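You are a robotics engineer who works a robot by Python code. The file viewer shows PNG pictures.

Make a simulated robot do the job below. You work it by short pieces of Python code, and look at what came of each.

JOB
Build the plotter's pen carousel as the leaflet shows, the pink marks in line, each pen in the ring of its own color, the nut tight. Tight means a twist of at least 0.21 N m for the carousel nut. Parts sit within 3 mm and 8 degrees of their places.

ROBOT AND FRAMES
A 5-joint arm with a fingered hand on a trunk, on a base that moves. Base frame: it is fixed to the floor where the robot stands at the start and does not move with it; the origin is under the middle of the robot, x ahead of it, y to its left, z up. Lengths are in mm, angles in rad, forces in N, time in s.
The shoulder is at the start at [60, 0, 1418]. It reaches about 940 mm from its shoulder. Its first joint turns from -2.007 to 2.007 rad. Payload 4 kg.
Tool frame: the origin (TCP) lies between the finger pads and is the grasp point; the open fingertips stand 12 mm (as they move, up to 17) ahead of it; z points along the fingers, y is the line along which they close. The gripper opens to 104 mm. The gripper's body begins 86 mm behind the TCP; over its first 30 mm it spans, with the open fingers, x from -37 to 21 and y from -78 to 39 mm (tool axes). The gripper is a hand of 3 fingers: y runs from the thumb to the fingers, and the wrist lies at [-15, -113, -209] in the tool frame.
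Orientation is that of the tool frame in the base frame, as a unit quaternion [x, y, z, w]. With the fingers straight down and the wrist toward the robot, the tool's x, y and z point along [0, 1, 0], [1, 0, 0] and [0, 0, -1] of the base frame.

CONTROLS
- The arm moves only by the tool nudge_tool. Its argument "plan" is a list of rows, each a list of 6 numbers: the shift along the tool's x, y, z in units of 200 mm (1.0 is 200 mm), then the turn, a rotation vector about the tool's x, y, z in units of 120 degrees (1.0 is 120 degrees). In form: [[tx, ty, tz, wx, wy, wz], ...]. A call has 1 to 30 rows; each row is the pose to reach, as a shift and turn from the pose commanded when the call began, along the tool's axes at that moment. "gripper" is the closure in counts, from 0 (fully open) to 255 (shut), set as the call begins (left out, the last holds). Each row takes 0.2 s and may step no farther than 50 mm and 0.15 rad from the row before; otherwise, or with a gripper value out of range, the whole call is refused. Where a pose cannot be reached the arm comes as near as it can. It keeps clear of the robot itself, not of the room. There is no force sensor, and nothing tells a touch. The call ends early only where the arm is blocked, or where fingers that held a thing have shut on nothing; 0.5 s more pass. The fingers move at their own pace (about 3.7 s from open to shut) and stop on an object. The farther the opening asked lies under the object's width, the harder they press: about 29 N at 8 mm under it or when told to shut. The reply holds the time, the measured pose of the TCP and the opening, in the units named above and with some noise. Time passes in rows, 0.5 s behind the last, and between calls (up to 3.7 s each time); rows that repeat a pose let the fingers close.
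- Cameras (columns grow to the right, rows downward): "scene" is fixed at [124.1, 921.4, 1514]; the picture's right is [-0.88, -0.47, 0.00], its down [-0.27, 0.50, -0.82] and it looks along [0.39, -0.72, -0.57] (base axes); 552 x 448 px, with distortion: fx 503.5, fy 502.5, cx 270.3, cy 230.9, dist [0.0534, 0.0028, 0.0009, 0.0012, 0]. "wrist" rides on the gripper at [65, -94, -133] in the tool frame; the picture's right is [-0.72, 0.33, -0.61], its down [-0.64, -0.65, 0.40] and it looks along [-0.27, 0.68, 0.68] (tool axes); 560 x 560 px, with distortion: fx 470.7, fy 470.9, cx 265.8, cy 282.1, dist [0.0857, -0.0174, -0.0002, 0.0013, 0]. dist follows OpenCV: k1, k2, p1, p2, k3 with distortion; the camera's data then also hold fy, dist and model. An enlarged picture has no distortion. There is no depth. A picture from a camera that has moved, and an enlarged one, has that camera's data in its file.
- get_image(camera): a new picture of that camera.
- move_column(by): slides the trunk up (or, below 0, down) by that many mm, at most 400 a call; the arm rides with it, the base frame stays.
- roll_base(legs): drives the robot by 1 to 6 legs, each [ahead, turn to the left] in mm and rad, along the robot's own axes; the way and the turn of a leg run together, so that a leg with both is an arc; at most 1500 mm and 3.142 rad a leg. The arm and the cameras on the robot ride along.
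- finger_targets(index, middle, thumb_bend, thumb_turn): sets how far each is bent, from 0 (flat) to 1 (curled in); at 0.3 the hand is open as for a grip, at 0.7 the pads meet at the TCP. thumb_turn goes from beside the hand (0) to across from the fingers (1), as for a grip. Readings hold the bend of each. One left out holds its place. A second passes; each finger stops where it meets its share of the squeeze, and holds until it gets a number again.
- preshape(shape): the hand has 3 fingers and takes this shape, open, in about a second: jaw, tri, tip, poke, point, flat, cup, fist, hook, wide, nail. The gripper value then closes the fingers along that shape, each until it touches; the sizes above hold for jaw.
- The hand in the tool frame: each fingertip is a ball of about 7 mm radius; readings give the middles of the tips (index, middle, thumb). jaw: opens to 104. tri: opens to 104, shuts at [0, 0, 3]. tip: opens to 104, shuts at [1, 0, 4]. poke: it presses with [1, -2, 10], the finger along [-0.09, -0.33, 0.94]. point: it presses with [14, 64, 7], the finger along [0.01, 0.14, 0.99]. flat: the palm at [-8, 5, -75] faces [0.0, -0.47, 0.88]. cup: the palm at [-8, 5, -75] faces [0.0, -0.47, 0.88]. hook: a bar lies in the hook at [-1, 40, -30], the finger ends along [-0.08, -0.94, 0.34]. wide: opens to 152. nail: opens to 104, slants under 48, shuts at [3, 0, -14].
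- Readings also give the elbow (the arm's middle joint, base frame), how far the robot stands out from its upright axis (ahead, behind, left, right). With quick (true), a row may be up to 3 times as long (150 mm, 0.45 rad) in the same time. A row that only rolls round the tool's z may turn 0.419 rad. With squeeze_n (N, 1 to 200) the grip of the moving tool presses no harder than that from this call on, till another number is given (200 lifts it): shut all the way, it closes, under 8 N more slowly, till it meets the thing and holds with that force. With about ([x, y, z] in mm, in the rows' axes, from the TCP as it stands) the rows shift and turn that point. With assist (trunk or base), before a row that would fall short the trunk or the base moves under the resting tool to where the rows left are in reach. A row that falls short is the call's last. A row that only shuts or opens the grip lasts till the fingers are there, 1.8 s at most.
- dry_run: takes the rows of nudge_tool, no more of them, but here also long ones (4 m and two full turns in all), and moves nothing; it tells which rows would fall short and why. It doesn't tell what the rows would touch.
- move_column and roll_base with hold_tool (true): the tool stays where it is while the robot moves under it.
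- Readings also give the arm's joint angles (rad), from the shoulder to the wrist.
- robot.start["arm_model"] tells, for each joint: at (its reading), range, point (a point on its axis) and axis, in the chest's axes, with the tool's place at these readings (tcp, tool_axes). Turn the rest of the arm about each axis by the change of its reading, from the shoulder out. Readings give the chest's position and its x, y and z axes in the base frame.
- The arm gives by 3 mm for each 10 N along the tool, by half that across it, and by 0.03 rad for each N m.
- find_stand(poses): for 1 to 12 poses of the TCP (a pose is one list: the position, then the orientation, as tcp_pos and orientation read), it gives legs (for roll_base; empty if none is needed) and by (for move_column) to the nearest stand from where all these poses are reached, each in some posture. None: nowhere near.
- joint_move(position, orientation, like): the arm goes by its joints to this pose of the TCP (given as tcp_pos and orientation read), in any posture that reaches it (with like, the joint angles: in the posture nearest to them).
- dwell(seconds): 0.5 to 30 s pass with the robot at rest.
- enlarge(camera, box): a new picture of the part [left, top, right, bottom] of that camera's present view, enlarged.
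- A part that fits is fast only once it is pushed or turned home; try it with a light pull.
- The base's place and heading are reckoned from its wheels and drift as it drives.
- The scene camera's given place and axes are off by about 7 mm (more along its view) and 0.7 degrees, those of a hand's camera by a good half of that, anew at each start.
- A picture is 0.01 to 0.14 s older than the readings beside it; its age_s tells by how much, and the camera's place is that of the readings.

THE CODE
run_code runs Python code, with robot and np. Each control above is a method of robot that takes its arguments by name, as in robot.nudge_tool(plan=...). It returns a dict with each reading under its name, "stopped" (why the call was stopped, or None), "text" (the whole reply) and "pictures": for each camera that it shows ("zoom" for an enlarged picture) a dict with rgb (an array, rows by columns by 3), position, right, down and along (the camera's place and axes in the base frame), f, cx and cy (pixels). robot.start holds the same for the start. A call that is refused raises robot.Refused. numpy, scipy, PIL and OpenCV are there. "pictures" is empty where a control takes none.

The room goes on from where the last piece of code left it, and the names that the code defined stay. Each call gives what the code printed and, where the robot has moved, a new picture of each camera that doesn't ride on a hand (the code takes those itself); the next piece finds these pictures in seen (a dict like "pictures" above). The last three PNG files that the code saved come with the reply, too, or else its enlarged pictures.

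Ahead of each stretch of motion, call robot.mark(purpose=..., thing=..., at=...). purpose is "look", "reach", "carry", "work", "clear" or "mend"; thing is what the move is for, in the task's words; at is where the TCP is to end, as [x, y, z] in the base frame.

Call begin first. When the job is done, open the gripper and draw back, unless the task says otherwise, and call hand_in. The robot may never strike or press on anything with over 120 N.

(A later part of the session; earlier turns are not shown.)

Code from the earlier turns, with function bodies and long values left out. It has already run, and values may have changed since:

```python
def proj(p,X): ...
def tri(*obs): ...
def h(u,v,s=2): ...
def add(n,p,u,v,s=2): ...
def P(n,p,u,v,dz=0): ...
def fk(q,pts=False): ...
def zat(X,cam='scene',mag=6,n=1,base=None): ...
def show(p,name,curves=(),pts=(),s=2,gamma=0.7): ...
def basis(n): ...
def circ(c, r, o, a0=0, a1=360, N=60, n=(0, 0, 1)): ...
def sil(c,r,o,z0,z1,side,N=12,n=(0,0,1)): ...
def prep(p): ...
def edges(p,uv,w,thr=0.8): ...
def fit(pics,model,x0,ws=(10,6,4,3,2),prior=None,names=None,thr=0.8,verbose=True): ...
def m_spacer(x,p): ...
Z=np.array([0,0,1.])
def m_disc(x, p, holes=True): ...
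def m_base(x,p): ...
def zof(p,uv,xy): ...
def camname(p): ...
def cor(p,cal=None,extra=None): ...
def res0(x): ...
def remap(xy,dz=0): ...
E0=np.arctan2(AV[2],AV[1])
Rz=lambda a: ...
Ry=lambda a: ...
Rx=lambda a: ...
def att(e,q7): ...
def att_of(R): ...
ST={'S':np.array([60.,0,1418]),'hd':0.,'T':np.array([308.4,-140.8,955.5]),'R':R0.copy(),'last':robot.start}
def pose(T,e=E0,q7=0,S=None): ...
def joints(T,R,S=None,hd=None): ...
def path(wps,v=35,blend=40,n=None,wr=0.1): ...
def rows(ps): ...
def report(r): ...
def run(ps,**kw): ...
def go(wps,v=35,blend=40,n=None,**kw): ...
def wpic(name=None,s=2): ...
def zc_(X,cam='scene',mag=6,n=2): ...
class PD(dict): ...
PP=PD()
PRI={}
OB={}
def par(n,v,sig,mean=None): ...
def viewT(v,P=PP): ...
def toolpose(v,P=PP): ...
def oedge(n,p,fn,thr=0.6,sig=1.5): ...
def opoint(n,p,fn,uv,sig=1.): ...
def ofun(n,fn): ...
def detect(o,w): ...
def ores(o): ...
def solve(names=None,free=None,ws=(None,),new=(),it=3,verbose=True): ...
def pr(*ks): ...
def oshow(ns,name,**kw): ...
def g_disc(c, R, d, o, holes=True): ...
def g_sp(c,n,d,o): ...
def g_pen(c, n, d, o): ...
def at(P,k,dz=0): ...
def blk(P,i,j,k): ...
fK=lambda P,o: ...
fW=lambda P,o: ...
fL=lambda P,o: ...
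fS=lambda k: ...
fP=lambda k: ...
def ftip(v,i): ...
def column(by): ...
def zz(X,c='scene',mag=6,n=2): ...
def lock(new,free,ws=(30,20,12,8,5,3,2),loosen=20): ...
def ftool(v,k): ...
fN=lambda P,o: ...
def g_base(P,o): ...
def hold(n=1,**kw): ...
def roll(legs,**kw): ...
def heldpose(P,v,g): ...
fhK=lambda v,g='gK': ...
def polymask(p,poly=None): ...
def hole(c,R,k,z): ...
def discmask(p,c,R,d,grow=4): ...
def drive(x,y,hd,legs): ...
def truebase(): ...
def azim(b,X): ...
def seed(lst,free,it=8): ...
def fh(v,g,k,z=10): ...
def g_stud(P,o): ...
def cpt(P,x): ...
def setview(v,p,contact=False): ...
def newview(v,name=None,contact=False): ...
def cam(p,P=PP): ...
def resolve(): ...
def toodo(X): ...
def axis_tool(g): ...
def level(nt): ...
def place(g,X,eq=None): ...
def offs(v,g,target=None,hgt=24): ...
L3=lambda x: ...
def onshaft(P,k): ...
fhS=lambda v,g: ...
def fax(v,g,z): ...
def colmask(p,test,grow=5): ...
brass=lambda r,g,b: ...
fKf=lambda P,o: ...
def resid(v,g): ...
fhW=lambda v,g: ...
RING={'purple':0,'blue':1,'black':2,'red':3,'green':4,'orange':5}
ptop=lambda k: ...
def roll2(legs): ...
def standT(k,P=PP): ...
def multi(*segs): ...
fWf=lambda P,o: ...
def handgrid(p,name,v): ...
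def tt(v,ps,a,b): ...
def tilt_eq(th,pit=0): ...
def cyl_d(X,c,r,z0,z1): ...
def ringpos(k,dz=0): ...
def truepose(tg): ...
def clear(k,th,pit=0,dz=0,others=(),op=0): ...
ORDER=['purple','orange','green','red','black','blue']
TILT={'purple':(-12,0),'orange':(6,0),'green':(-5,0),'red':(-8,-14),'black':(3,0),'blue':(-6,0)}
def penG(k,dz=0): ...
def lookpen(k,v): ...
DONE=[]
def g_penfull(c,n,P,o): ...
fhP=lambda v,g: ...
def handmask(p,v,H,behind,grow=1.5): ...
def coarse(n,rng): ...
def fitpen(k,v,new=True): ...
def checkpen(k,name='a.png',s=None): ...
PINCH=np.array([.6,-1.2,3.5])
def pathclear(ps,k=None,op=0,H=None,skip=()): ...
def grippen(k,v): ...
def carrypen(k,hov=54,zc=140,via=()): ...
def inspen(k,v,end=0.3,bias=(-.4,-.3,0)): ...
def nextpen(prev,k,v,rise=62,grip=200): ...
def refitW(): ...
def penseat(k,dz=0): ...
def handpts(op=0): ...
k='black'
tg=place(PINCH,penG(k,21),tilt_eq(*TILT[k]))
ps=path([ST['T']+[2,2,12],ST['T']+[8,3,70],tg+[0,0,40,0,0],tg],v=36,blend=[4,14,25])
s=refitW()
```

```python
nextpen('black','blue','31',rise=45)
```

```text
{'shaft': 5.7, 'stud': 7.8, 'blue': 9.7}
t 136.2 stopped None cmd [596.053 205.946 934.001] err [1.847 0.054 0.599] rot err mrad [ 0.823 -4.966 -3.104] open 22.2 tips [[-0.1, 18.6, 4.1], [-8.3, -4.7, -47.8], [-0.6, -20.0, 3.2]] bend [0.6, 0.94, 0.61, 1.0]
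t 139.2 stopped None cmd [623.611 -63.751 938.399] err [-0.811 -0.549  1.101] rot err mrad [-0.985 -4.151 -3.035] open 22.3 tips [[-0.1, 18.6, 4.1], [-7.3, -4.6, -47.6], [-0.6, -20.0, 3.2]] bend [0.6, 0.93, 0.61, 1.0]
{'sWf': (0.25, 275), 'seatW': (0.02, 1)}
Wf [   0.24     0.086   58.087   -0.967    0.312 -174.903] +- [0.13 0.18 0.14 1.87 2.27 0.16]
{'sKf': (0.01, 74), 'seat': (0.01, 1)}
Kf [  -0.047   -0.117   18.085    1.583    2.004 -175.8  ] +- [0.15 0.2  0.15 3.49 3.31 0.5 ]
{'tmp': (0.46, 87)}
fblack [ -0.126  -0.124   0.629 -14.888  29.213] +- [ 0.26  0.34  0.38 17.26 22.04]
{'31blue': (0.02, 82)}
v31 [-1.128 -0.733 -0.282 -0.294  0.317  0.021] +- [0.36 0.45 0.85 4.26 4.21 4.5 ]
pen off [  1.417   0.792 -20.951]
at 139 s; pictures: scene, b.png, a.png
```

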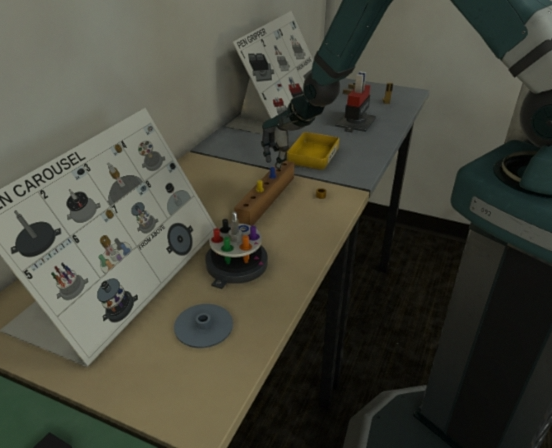

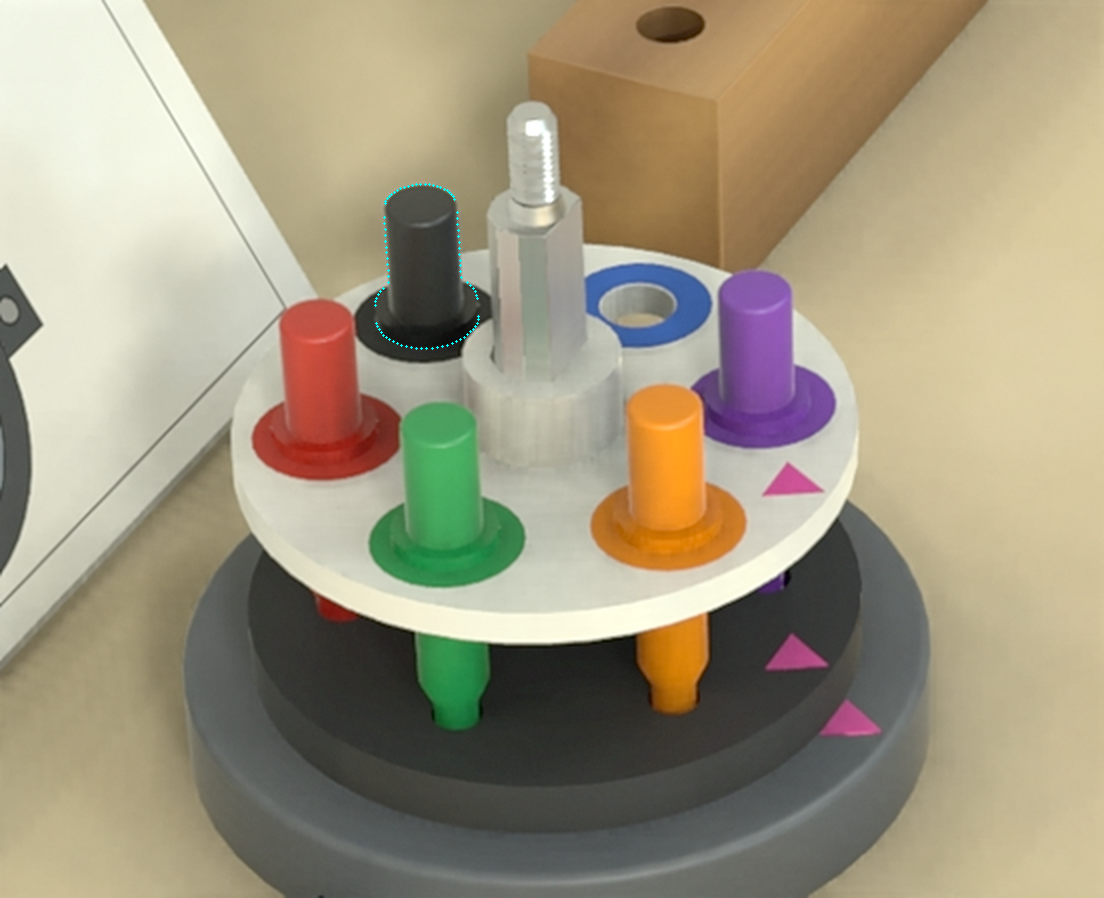

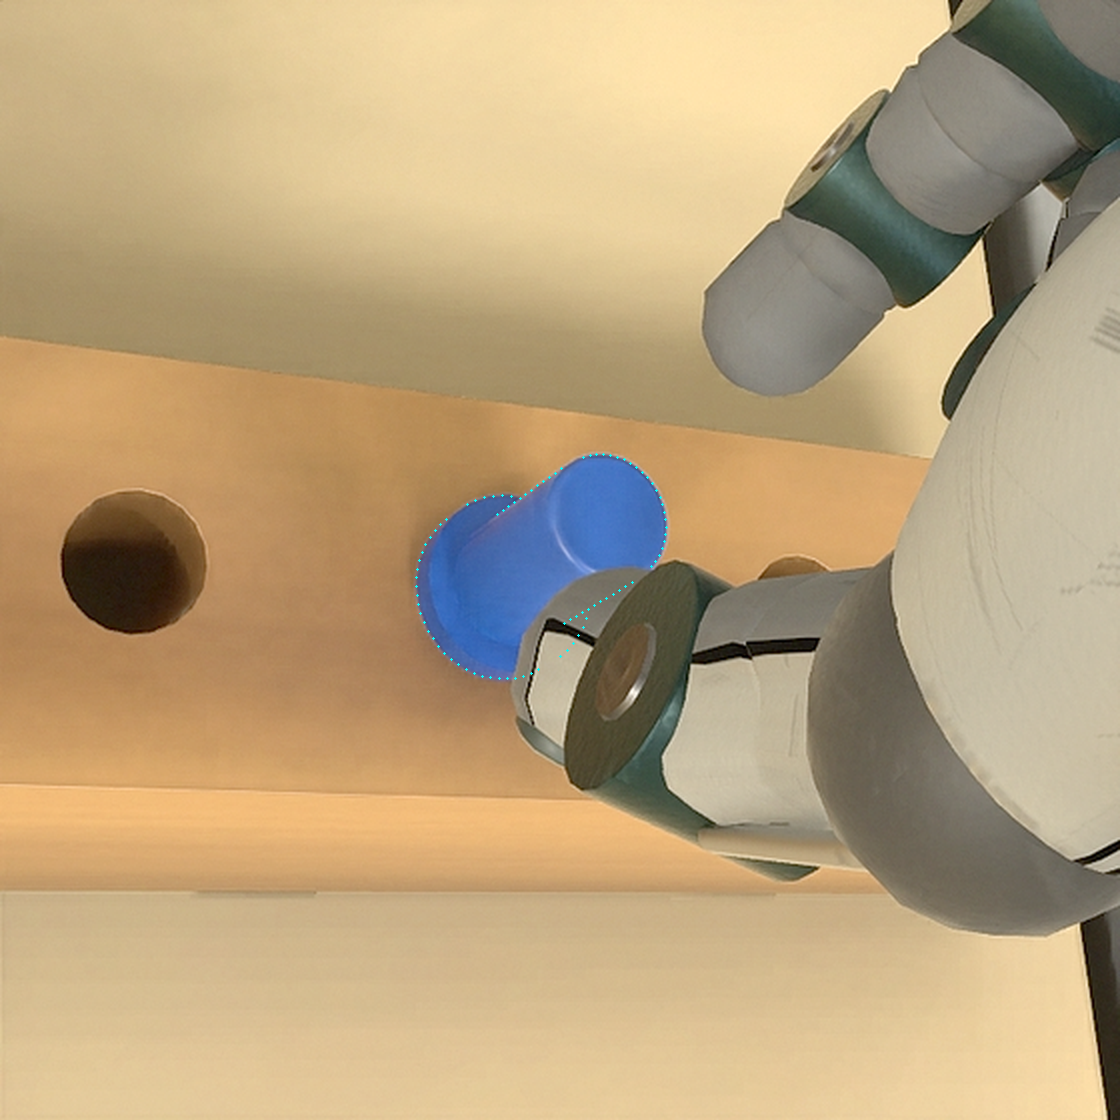

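```python
grippen('blue','31'); carrypen('blue',zc=124); fitpen('blue','32')
```

```text
t 140.4 stopped None cmd [625.046 -62.987 917.448] err [-0.546 -0.213  2.152] rot err mrad [ 2.826 -6.49  -5.116] open 22.3 tips [[-0.1, 18.6, 4.1], [-7.3, -4.6, -47.6], [-0.6, -20.0, 3.2]] bend [0.6, 0.93, 0.61, 1.0]
t 141.7 stopped None cmd [625.046 -62.987 917.448] err [-0.646 -0.213  2.152] rot err mrad [ 2.826 -6.49  -5.116] open 9.5 tips [[0.5, 9.9, 4.7], [-8.1, -3.8, -51.6], [1.1, -11.6, 2.6]] bend [0.67, 0.96, 0.66, 1.0]
{'yellow': 18.0}
t 144.6 stopped None cmd [567.609 184.868 988.773] err [ 1.891 -1.468  1.827] rot err mrad [-0.005 -2.381 -4.462] open 9.5 tips [[0.5, 9.9, 4.7], [-8.1, -1.8, -59.5], [1.1, -11.6, 2.6]] bend [0.67, 1.0, 0.66, 1.0]
{'32Wf': (0.25, 211)}
seed [-0.776  0.825 -1.776 -1.341]
{'32': (0.26, 82), 's32': (0.24, 107)}
gblue [ -1.358  -1.421  20.863 -94.096  49.372   0.   ] +- [0.11 0.11 0.16 5.31 5.36 0.01]
v32 [-0.517 -0.818 -0.357  0.028 -1.595 -1.322] +- 0
collar off [ 0.972 -1.977 53.983] tip off [-0.975 -1.573 12.03 ] axis [ 0.046 -0.01   0.999]
at 145 s; pictures: scene, a.png, b.png
```

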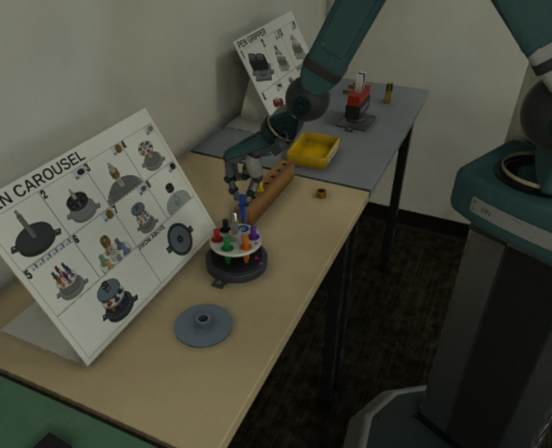

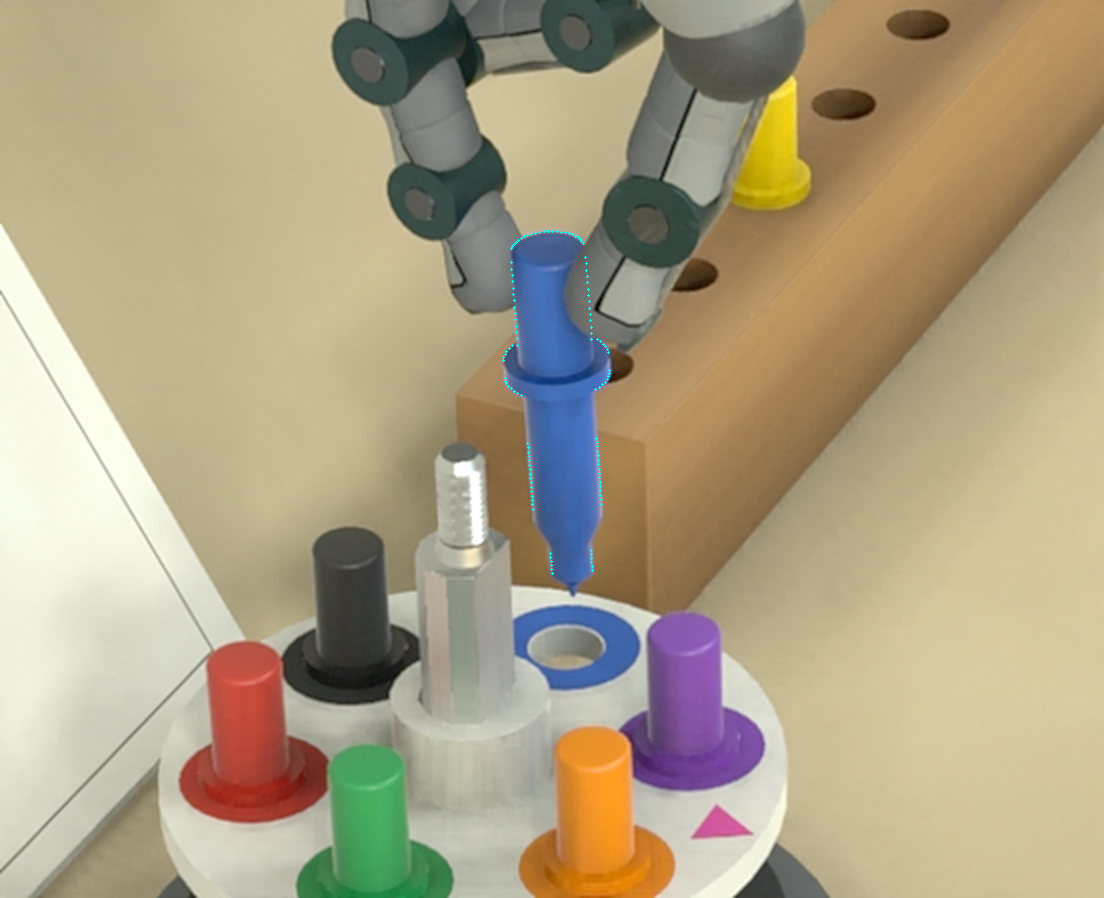

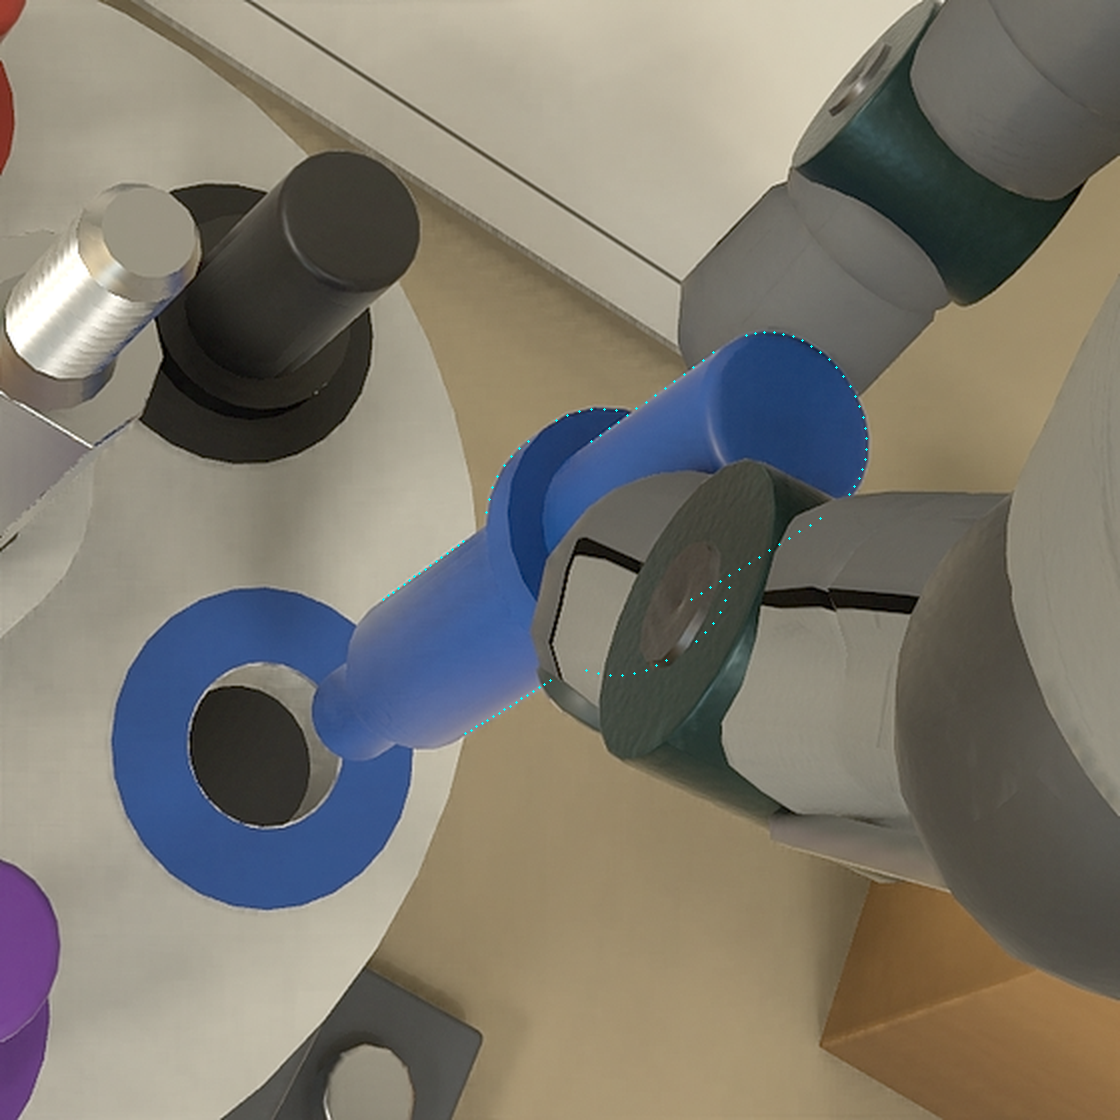

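```python
inspen('blue','32',end=0,bias=(0,-.3,0)); checkpen('blue')
```

```text
{'32': (0.26, 82), 's32': (0.25, 107), '32Wf': (0.25, 212)}
{'shaft': 17.9, 'purple': 6.8, 'black': 7.7}
t 146.5 stopped None cmd [565.06  186.595 934.856] err [ 0.94  -0.995  1.344] rot err mrad [-3.169 -4.521 -1.922] open 9.5 tips [[0.5, 9.9, 4.7], [-8.1, -1.8, -59.5], [1.1, -11.6, 2.6]] bend [0.67, 1.0, 0.66, 1.0]
{'tmp': (0.26, 88)}
fblue [ -0.051  -0.047   0.971 -14.501 -14.88 ] +- [ 0.25  0.35  0.36 15.09 21.45]
at 147 s; pictures: scene, a.png
```

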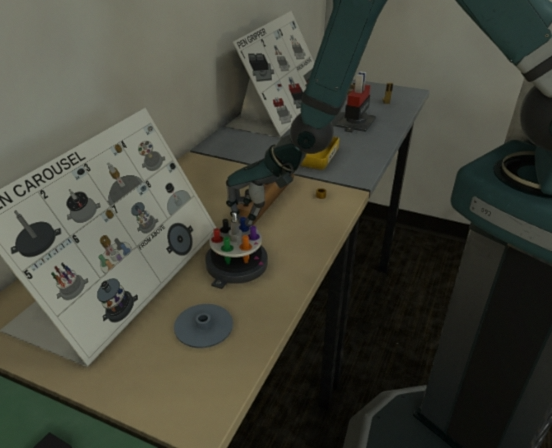

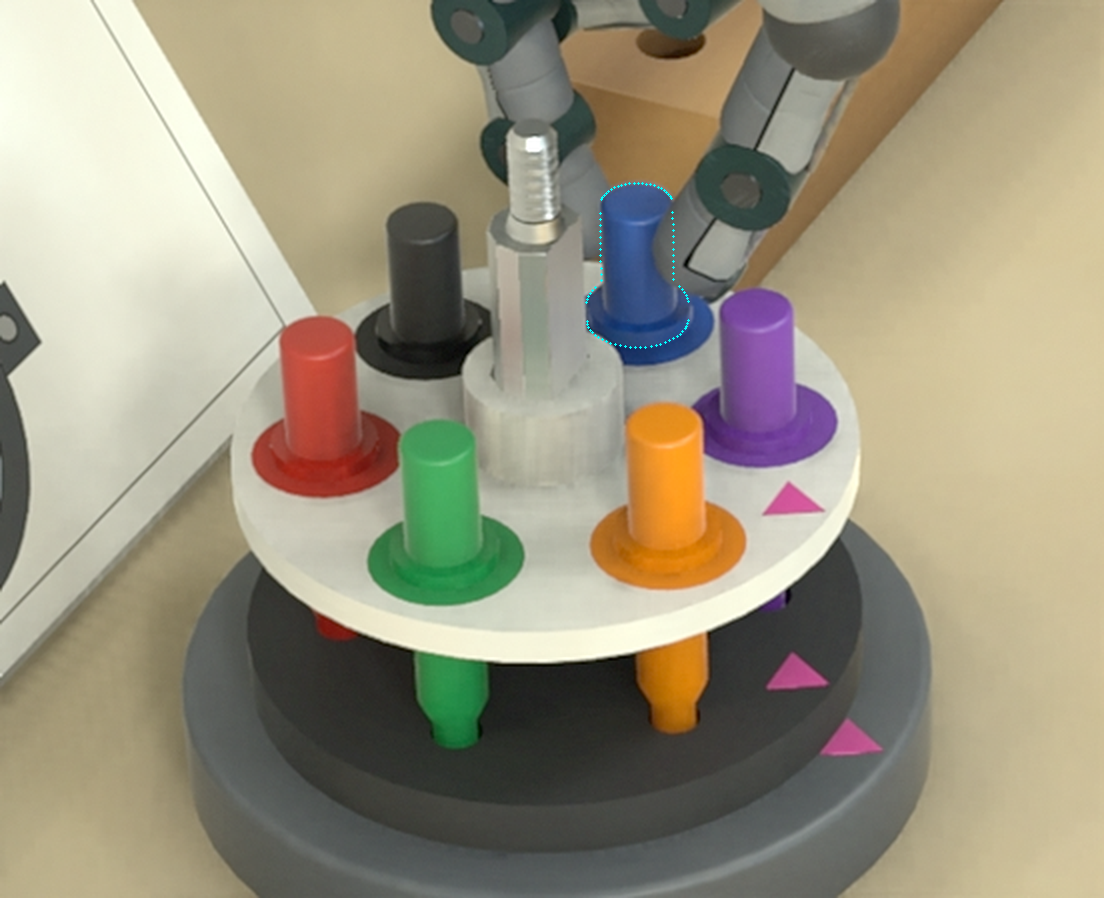

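```python
robot.mark(purpose='clear',thing='blue pen',at=L3(ST['T']+[0,0,40])); hold(1,gripper=207); DONE.append('blue')
tg=place([-1.5,0,0],at(PP,'A',14),eq=(E0,0))
robot.mark(purpose='reach',thing='second spacer',at=L3(tg))
ps=path([ST['T']+[0,0,52],tg+[0,0,70,0,0],tg+[0,0,28,0,0]],v=40,blend=[14,40]); pathclear(ps,op=4,skip=['blue']); print(joints(*ps[-1])); run(ps)
r=robot.preshape(shape='jaw'); report(r)
s=refitW()
for k in ORDER: checkpen(k,None,s)
show(s,'b.png')
W33=newview('33'); v33=zz(at(PP,'A',10),'wrist',4,2); oedge('33A',v33,fS('A'),sig=3); seed([coarse('33A',40)],['v33']); lock(['33A'],['v33'],(14,8,5,3,2),3); pr('v33'); oshow('33A','a.png')
T,R=toolpose('33'); print('spacer in tool',R.T@(at(PP,'A',14)-T))
```

```text
t 147.8 stopped None cmd [565.06  186.595 934.856] err [ 0.84  -1.095  1.744] rot err mrad [-3.169 -4.521 -1.922] open 19.8 tips [[-0.6, 17.1, 3.9], [-9.6, -3.8, -49.6], [0.0, -17.1, 2.9]] bend [0.61, 0.95, 0.62, 1.0]
{'purple': 5.6, 'black': 7.1}
[ 1.641  0.747  0.     2.197  0.    -0.449  0.   ]
t 150.6 stopped None cmd [ 509.035 -101.998  891.978] err [ 0.365 -1.702  0.722] rot err mrad [ 0.404 -4.453 -5.601] open 20.1 tips [[-0.6, 17.1, 3.9], [-8.9, -4.7, -46.9], [0.0, -17.1, 2.9]] bend [0.61, 0.93, 0.62, 1.0]
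t 151.5 stopped None cmd [ 509.035 -101.998  891.978] err [ 0.365 -1.802  0.722] rot err mrad [ 0.404 -4.453 -5.601] open 94.6 tips [[4.7, 55.5, 3.9], [-11.0, 52.0, 4.2], [0.1, -58.2, 2.3]] bend [0.32, 0.35, 0.34, 0.97]
{'sWf': (0.25, 279), 'seatW': (0.03, 1)}
Wf [   0.152    0.008   58.09    -1.79    -0.778 -175.309] +- [0.13 0.18 0.14 1.99 2.25 0.16]
{'sKf': (0.01, 73), 'seat': (0.01, 1)}
Kf [  -0.05    -0.108   18.082    1.537    2.106 -175.8  ] +- [0.16 0.2  0.15 3.5  3.33 0.5 ]
{'tmp': (0.24, 83)}
fpurple [ 0.291  0.143  0.101 -8.534 28.006] +- [ 0.24  0.35  0.4  15.97 25.01]
{'tmp': (0.27, 87)}
forange [  0.074   0.013   0.919 -26.083  30.752] +- [ 0.24  0.35  0.39 14.5  20.8 ]
{'tmp': (0.24, 87)}
fgreen [ 0.109  0.042  0.375 -3.485 31.987] +- [ 0.25  0.34  0.41 16.28 21.95]
{'tmp': (0.27, 89)}
fred [  0.329   0.194   0.475 -17.598  36.842] +- [ 0.26  0.34  0.39 17.11 21.67]
{'tmp': (0.29, 86)}
fblack [ -0.124  -0.123   0.571 -16.047  30.102] +- [ 0.26  0.34  0.37 16.86 21.65]
{'tmp': (0.24, 84)}
fblue [ -0.26   -0.171   0.16  -24.669   7.913] +- [ 0.25  0.35  0.4  17.41 25.13]
seed [0.381 3.056]
{'33A': (0.25, 165)}
v33 [-0.569 -0.648 -0.906  0.163 -0.394 -0.004] +- [0.16 0.23 0.37 3.63 3.63 4.5 ]
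spacer in tool [-0.375  0.236 27.615]
at 152 s; pictures: scene, b.png, a.png
```

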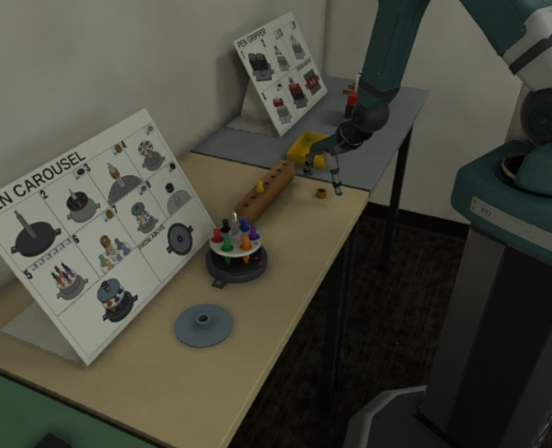

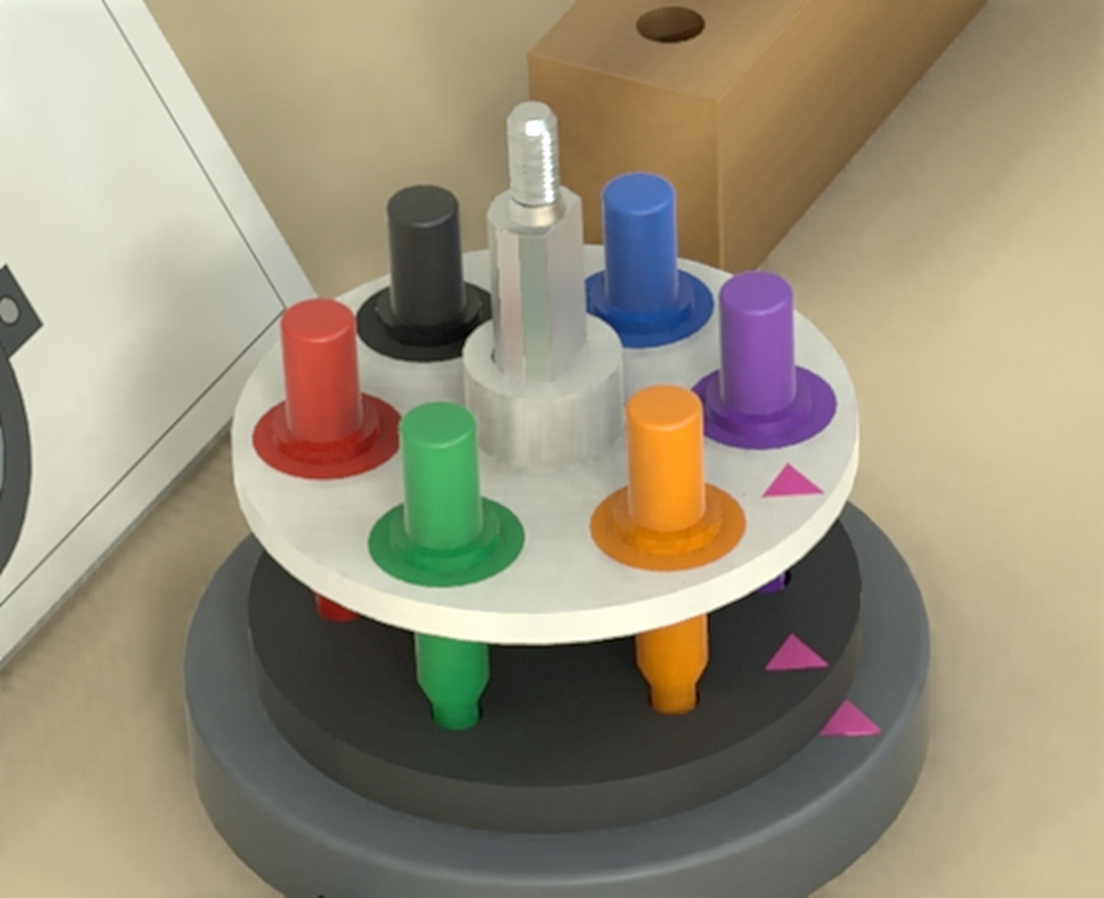

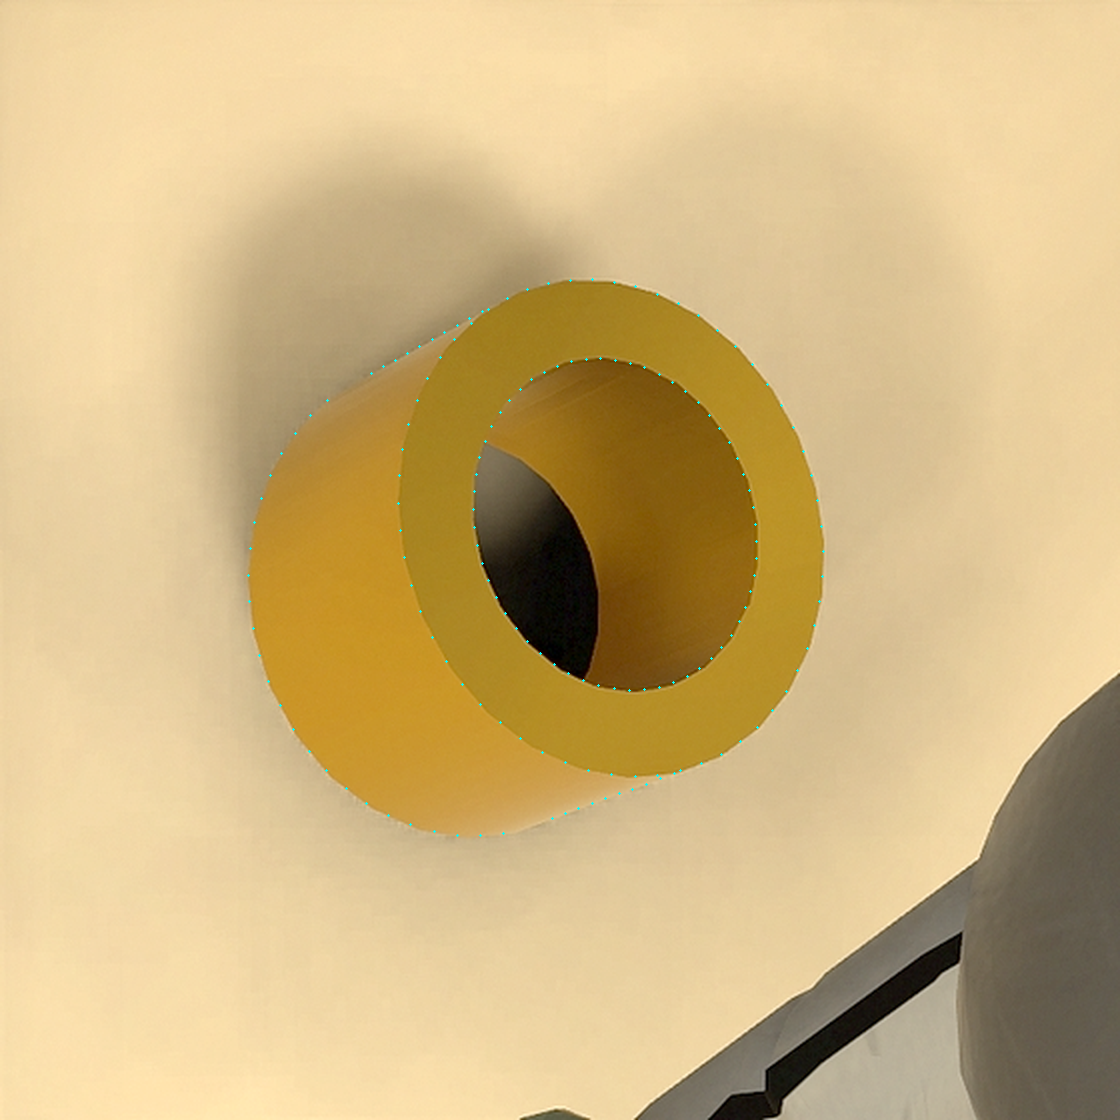

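```python
d=R.T@(at(PP,'A',13.5)-T); tg=ST['T']+ST['R']@(d+[1.3,0,0])
go([tg],v=9,gripper=160); hold(1,gripper=255,squeeze_n=10)
par('gA',[-2,0,13.8,0,0,0],[4,4,2,60,60,.01])
tg=place('gA',at(PP,'C',131))
robot.mark(purpose='carry',thing='second spacer',at=L3(tg-[0,0,53,0,0]))
go([ST['T']+[0,0,100],tg+[0,0,28,0,0],tg],v=42,blend=[70,26])
def fitsp(v,g):
    newview(v); c,R=heldpose(PP,v,g); s=zz(c,n=4); w=zz(c+8*Z,'wrist',3,3); wc=zz(at(PP,'C',64),'wrist',2.2,2); H=handpts(4.5)
    oedge(v+'Wf',wc,fWf,sig=2); OB[v+'Wf']['mask']=handmask(wc,v,H,at(PP,'C',0),3); lock([v+'Wf'],['v'+v],(10,6,3,2),3)
    oedge('s'+v,s,fhS(v,g),.4); oedge(v,w,fhS(v,g),.4,sig=3); OB[v]['mask']=handmask(w,v,H[36:72],c); OB['s'+v]['mask']=handmask(s,v,H[36:72],c+8*Z,1)
    seed([coarse(v,36),coarse('s'+v,16)],[g]); lock([v,'s'+v],[g],(14,10,6,4,3,2,2)); lock([v,'s'+v,v+'Wf'],[g,'v'+v],(3,2),2); pr(g,'v'+v)
    oshow('s'+v,'a.png'); oshow(v,'b.png'); offs(v,g,hgt=16); return wc
wc=fitsp('34','gA')
for k in ('orange','green','purple'): checkpen(k,None,wc)
```

```text
t 153.4 stopped None cmd [ 509.657 -101.275  863.863] err [ 0.143 -0.325  0.037] rot err mrad [ 1.413 -6.127 -7.456] open 38.8 tips [[5.7, 26.3, 4.6], [-11.1, 25.5, 3.6], [0.4, -28.1, 2.6]] bend [0.55, 0.55, 0.55, 1.0]
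t 155.1 stopped None cmd [ 509.657 -101.275  863.863] err [ 0.143 -0.325  0.237] rot err mrad [ 1.413 -6.127 -7.456] open 16.3 tips [[6.4, 13.5, 3.6], [-10.9, 14.8, 4.0], [-0.3, -17.7, 2.1]] bend [0.65, 0.64, 0.62, 1.0]
t 158.2 stopped None cmd [562.643 223.994 994.778] err [-0.343  0.506  2.822] rot err mrad [ 0.632 -5.619 -0.065] open 17.0 tips [[6.4, 13.5, 3.6], [-10.8, 15.1, 3.1], [-0.3, -17.7, 2.1]] bend [0.65, 0.65, 0.62, 1.0]
{'34Wf': (0.22, 250)}
seed [-0.316 -0.12  -0.114 -1.032]
{'34': (0.31, 87), 's34': (0.01, 125)}
{'34': (0.26, 89), 's34': (0.02, 127), '34Wf': (0.23, 251)}
gA [ -3.734  -1.605  14.313 -22.228  24.319   0.   ] +- [0.17 0.24 0.28 6.01 9.54 0.01]
v34 [-0.372  0.941  1.136  0.111 -1.961  0.321] +- [0.15 0.19 0.18 2.23 1.51 1.54]
bottom [ -1.086  -0.826 132.988] top [ -0.876  -0.403 148.981] axis [0.013 0.026 1.   ] yaw -169.39495333093254
{'tmp': (0.22, 89)}
forange [ -0.251  -0.248   2.272 -13.252   4.726] +- [0.27 0.12 0.9  7.86 5.2 ]
{'tmp': (0.24, 89)}
fgreen [-0.074 -0.005  0.947 -9.798 -0.76 ] +- [0.33 0.08 0.8  9.65 5.39]
{'tmp': (0.24, 88)}
fpurple [ 0.093  0.575  0.428 -4.664  5.5  ] +- [0.25 0.2  0.77 7.33 6.75]
at 158 s; pictures: scene, a.png, b.png
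```

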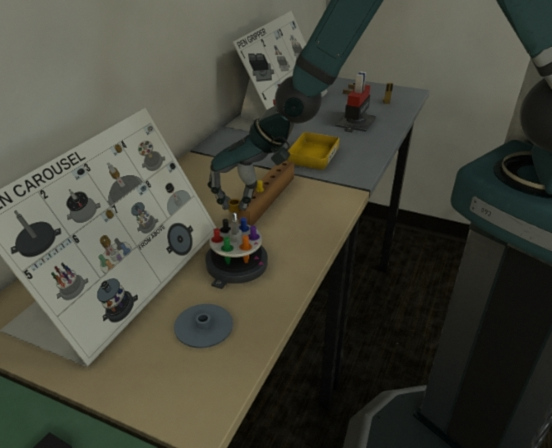

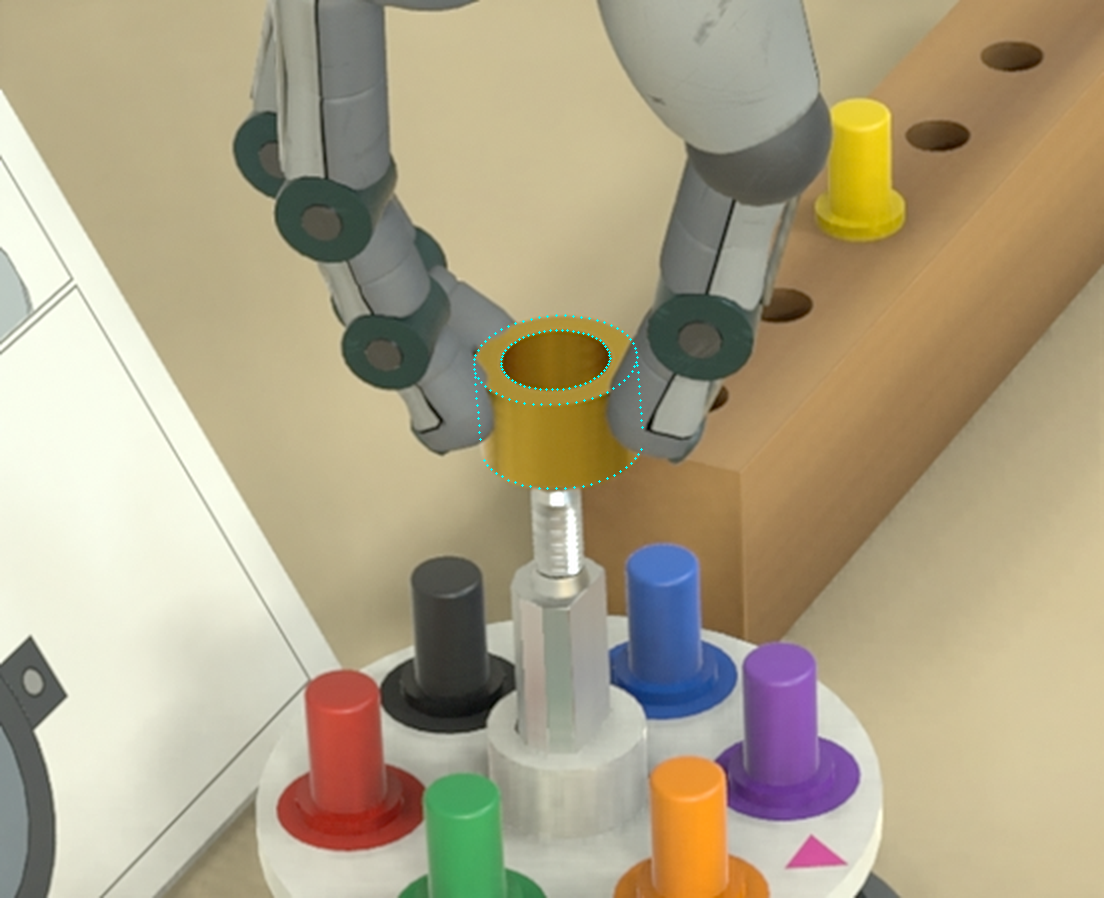

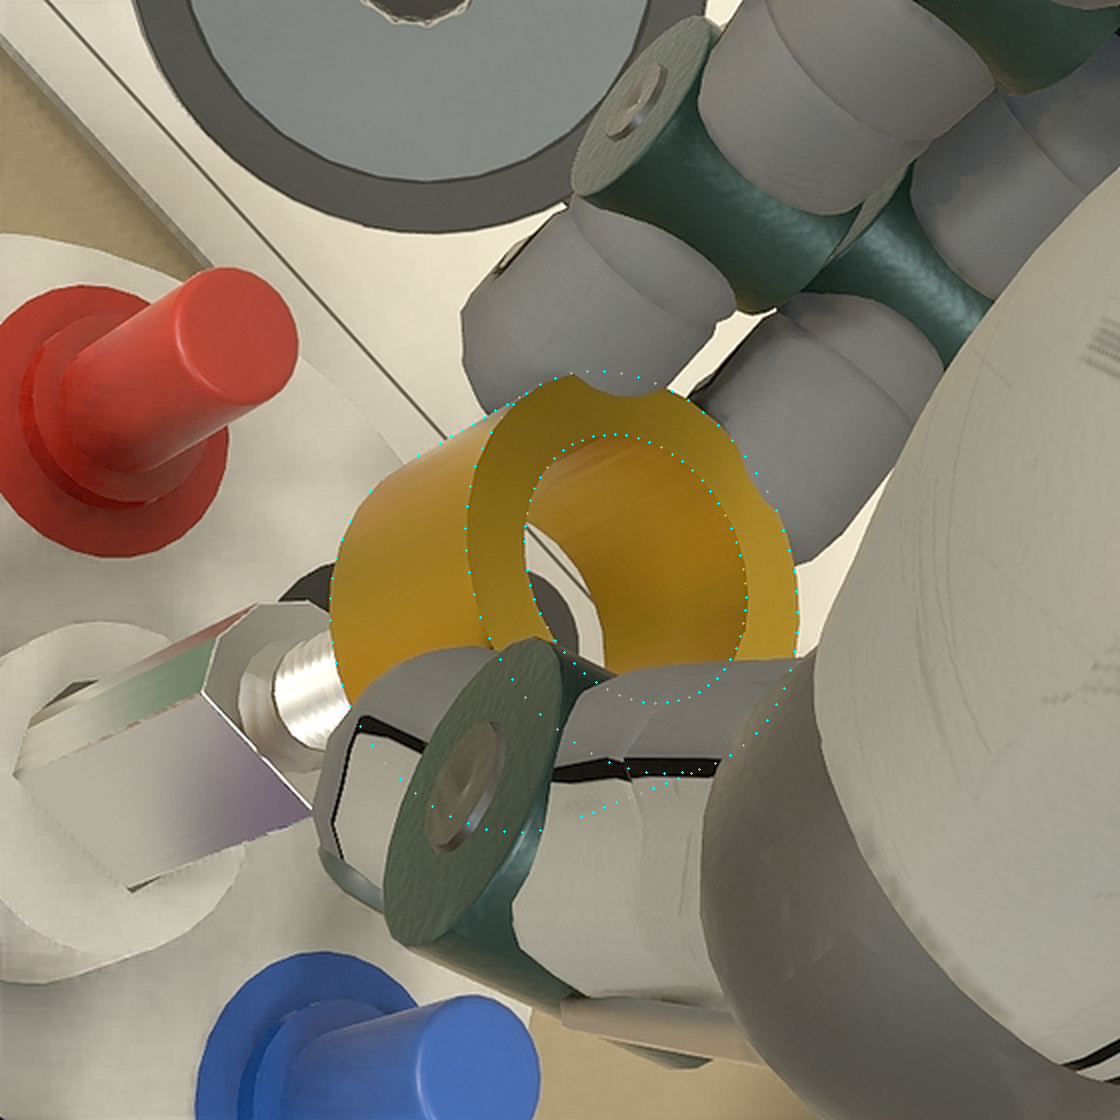

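```python
def jawpts(op=0):
    ch=[[(6.4,14+op,4,7),(7.3,23+op*.9,-8.5,7.7),(9,31+op*.5,-33.5,8.3),(10,33,-70,9)],[(0,-17.5-op,3,7.8),(0,-28-op*.8,-15.5,8.5),(0,-35-op*.2,-48,11),(3,-27,-85,14)],[(-11,15+op,4,7),(-11,27+op*.9,-5,7.7),(-11.5,41+op*.5,-31,8.3),(-12,34,-70,9)]]
    return np.concatenate([np.linspace(a,b,12) for c in ch for a,b in zip(c,c[1:])])
dl=resid('34','gA'); a=place('gA',at(PP,'C',128)-dl); c=place('gA',at(PP,'C',79)-dl+[-.2,-.2,0])
ps=path([a,c],v=11,blend=2); pathclear(ps,H=jawpts()); pathclear(ps,H=jawpts(6)); run(ps)
W35=newview('35',contact=True); s35=zz(at(PP,'C',70),n=4); show(s35,'a.png'); v35=zz(ringpos('orange',10),'wrist',2.2,3); show(v35,'b.png')
```

```text
{'shaft': 1.0, 'stud': 4.9, 'green': 15.7, 'purple': 7.1, 'red': 3.2, 'orange': 8.2, 'black': 1.8}
{'shaft': 6.9, 'stud': 10.8, 'green': 18.3, 'purple': 4.2, 'red': -1.1, 'orange': 6.4, 'black': 0.3}
t 160.2 stopped None cmd [563.382 224.196 940.904] err [ 1.918 -0.496  2.196] rot err mrad [-1.781 -0.759  0.956] open 17.1 tips [[6.4, 13.5, 3.6], [-10.8, 15.1, 3.1], [-0.3, -17.7, 2.1]] bend [0.65, 0.65, 0.62, 1.0]
at 160 s; pictures: scene, a.png, b.png
```

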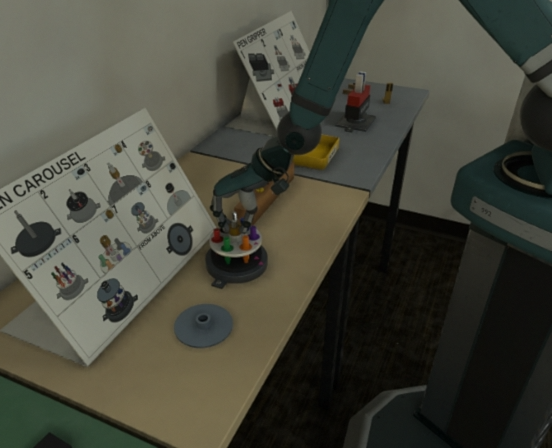

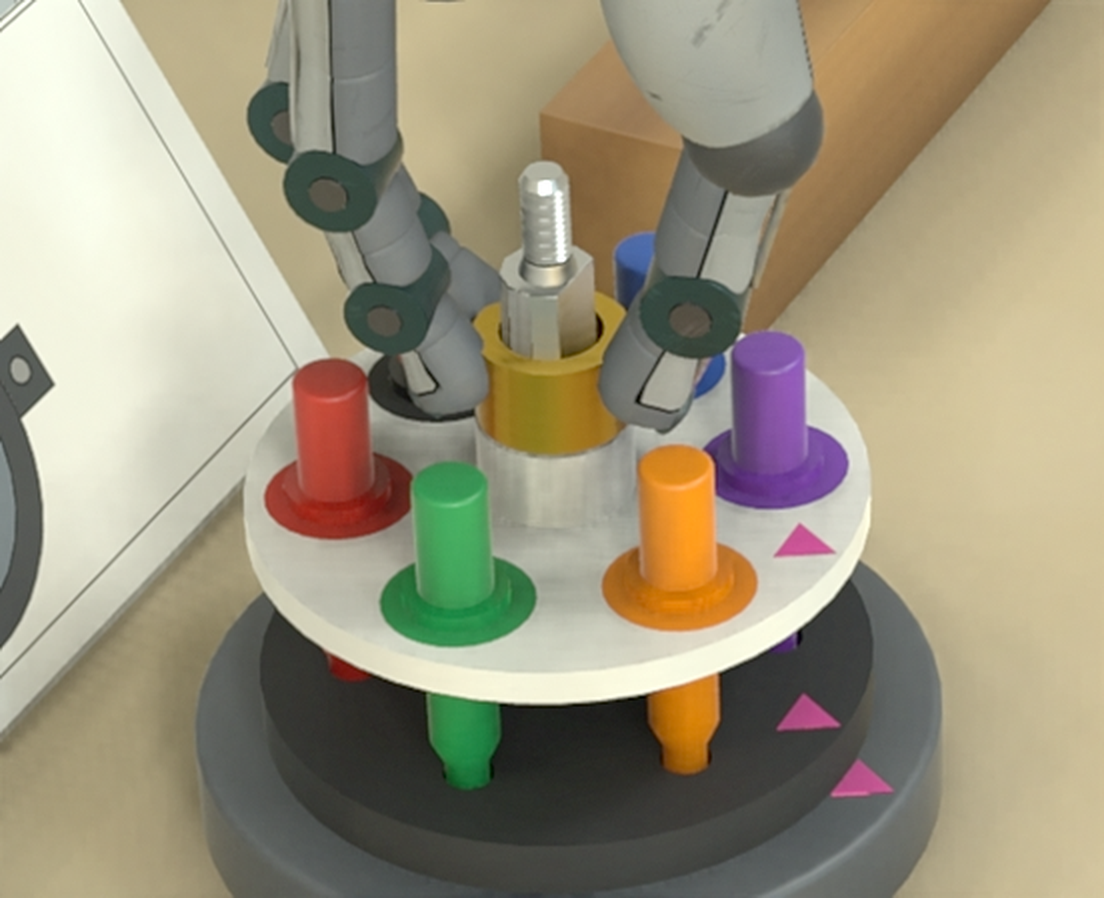

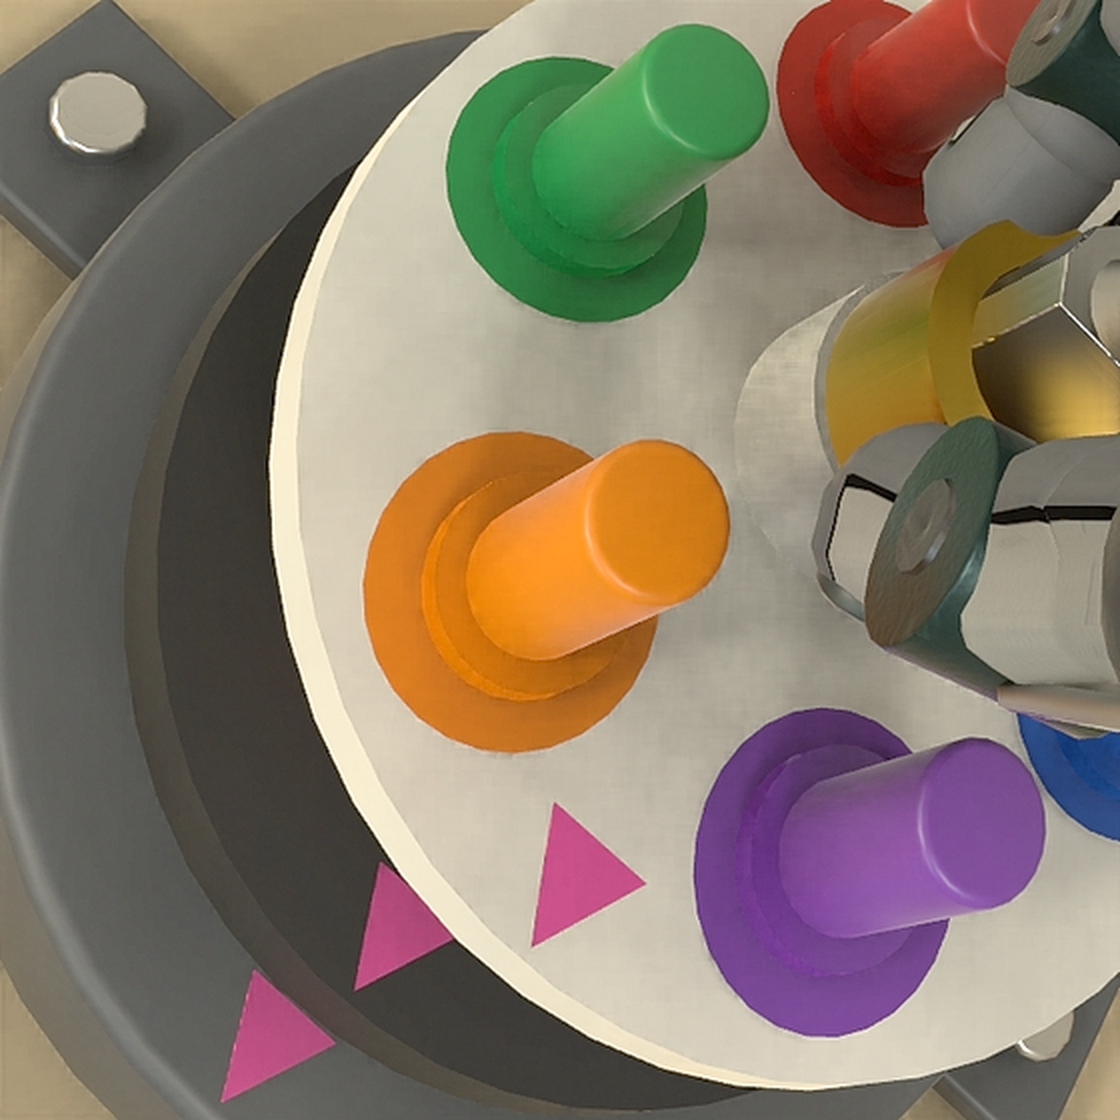

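```python
oedge('35Wf',v35,fWf,sig=2); lock(['35Wf'],['v35'],(10,6,3,2),3)
for k in ('orange','green','purple'):
    par('f'+k,[0,0,0,0,0],[.6,.6,10,40,40])
    def fn(P,o):
        x=P['f'+k]; c=hole(*onshaft(P,'Wf'),RING[k],6)+x[:3]; return g_pen(c,np.array([x[3]/1000,x[4]/1000,1]),P['dP'],o)
    oedge('t1',s35,fn); oedge('t2',v35,fn,sig=2); lock(['t1','t2'],['f'+k],(6,4,3,2)); pr('f'+k); OB.pop('t1'); OB.pop('t2')
robot.mark(purpose='clear',thing='second spacer',at=L3(ST['T']+[0,0,60])); hold(1,gripper=171)
tg=place([-1.8,0,0],at(PP,'L',15.8),eq=(E0,0))
robot.mark(purpose='reach',thing='carousel lid',at=L3(tg))
ps=path([ST['T']+[0,0,72],tg+[0,0,85,0,0],tg+[0,0,28,0,0]],v=38,blend=[16,35]); pathclear(ps,H=jawpts(7)); run(ps)
W36=newview('36'); v36=zz(at(PP,'L',10),'wrist',1.8,2); oedge('36L',v36,fL,sig=2); OB['36L']['mask']=handmask(v36,'36',jawpts(7),at(PP,'L'),3); lock(['36L'],['v36'],(14,8,5,3,2),3); pr('v36'); oshow('36L','a.png')
T,R=toolpose('36'); print('lid in tool',R.T@(at(PP,'L',15.8)-T))
s=zz(at(PP,'C',62),n=3); par('Af',[0,0,78,0,0,0],[.5,.5,10,20,20,.01]); oedge('sAf',s,lambda P,o:(lambda c,R:g_sp(c,R[:,2],P['dS'],o))(*onshaft(P,'Af'))); lock(['sAf'],['Af'],(6,3,2)); pr('Af'); oshow('sAf','b.png')
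```

```text
{'35Wf': (0.21, 205)}
{'t1': (0.34, 87), 't2': (0.25, 88)}
forange [ 0.333 -0.479  0.311 -4.331  5.443] +- [0.1  0.08 0.16 6.18 5.82]
{'t1': (0.27, 84), 't2': (0.25, 89)}
fgreen [ 0.423 -0.079 -0.179  0.865  4.479] +- [0.12 0.09 0.13 7.9  5.89]
{'t1': (0.24, 82), 't2': (0.25, 90)}
fpurple [ 0.235  0.466  0.123 -3.354  7.981] +- [0.12 0.12 0.19 6.96 6.87]
t 161.5 stopped None cmd [563.382 224.196 940.904] err [ 1.718 -0.796  2.196] rot err mrad [-1.781 -0.759  0.956] open 33.9 tips [[5.9, 23.1, 4.0], [-11.0, 24.3, 3.8], [-0.2, -25.3, 2.8]] bend [0.58, 0.57, 0.57, 1.0]
{'shaft': 8.0, 'stud': 12.0, 'green': 18.8, 'purple': 4.4, 'red': -0.5, 'orange': 6.4, 'black': 0.9}
t 164.1 stopped None cmd [526.448 402.94  893.778] err [ 1.952 -0.44   0.122] rot err mrad [ 3.509 -1.925 -5.14 ] open 33.6 tips [[6.0, 24.3, 3.8], [-11.0, 24.3, 3.8], [-0.2, -25.3, 2.8]] bend [0.56, 0.57, 0.56, 1.0]
{'36L': (0.25, 144)}
v36 [ 0.161  0.173  1.431 -0.26  -0.495  0.003] +- [0.14 0.14 0.22 3.2  3.55 4.5 ]
lid in tool [-1.301 -1.265 29.391]
{'sAf': (0.82, 117)}
Af [ 0.364  0.268 78.796 -8.022  5.074  0.   ] +- [ 0.31  0.43  0.39 11.73 10.88  0.01]
at 164 s; pictures: scene, a.png, b.png
```

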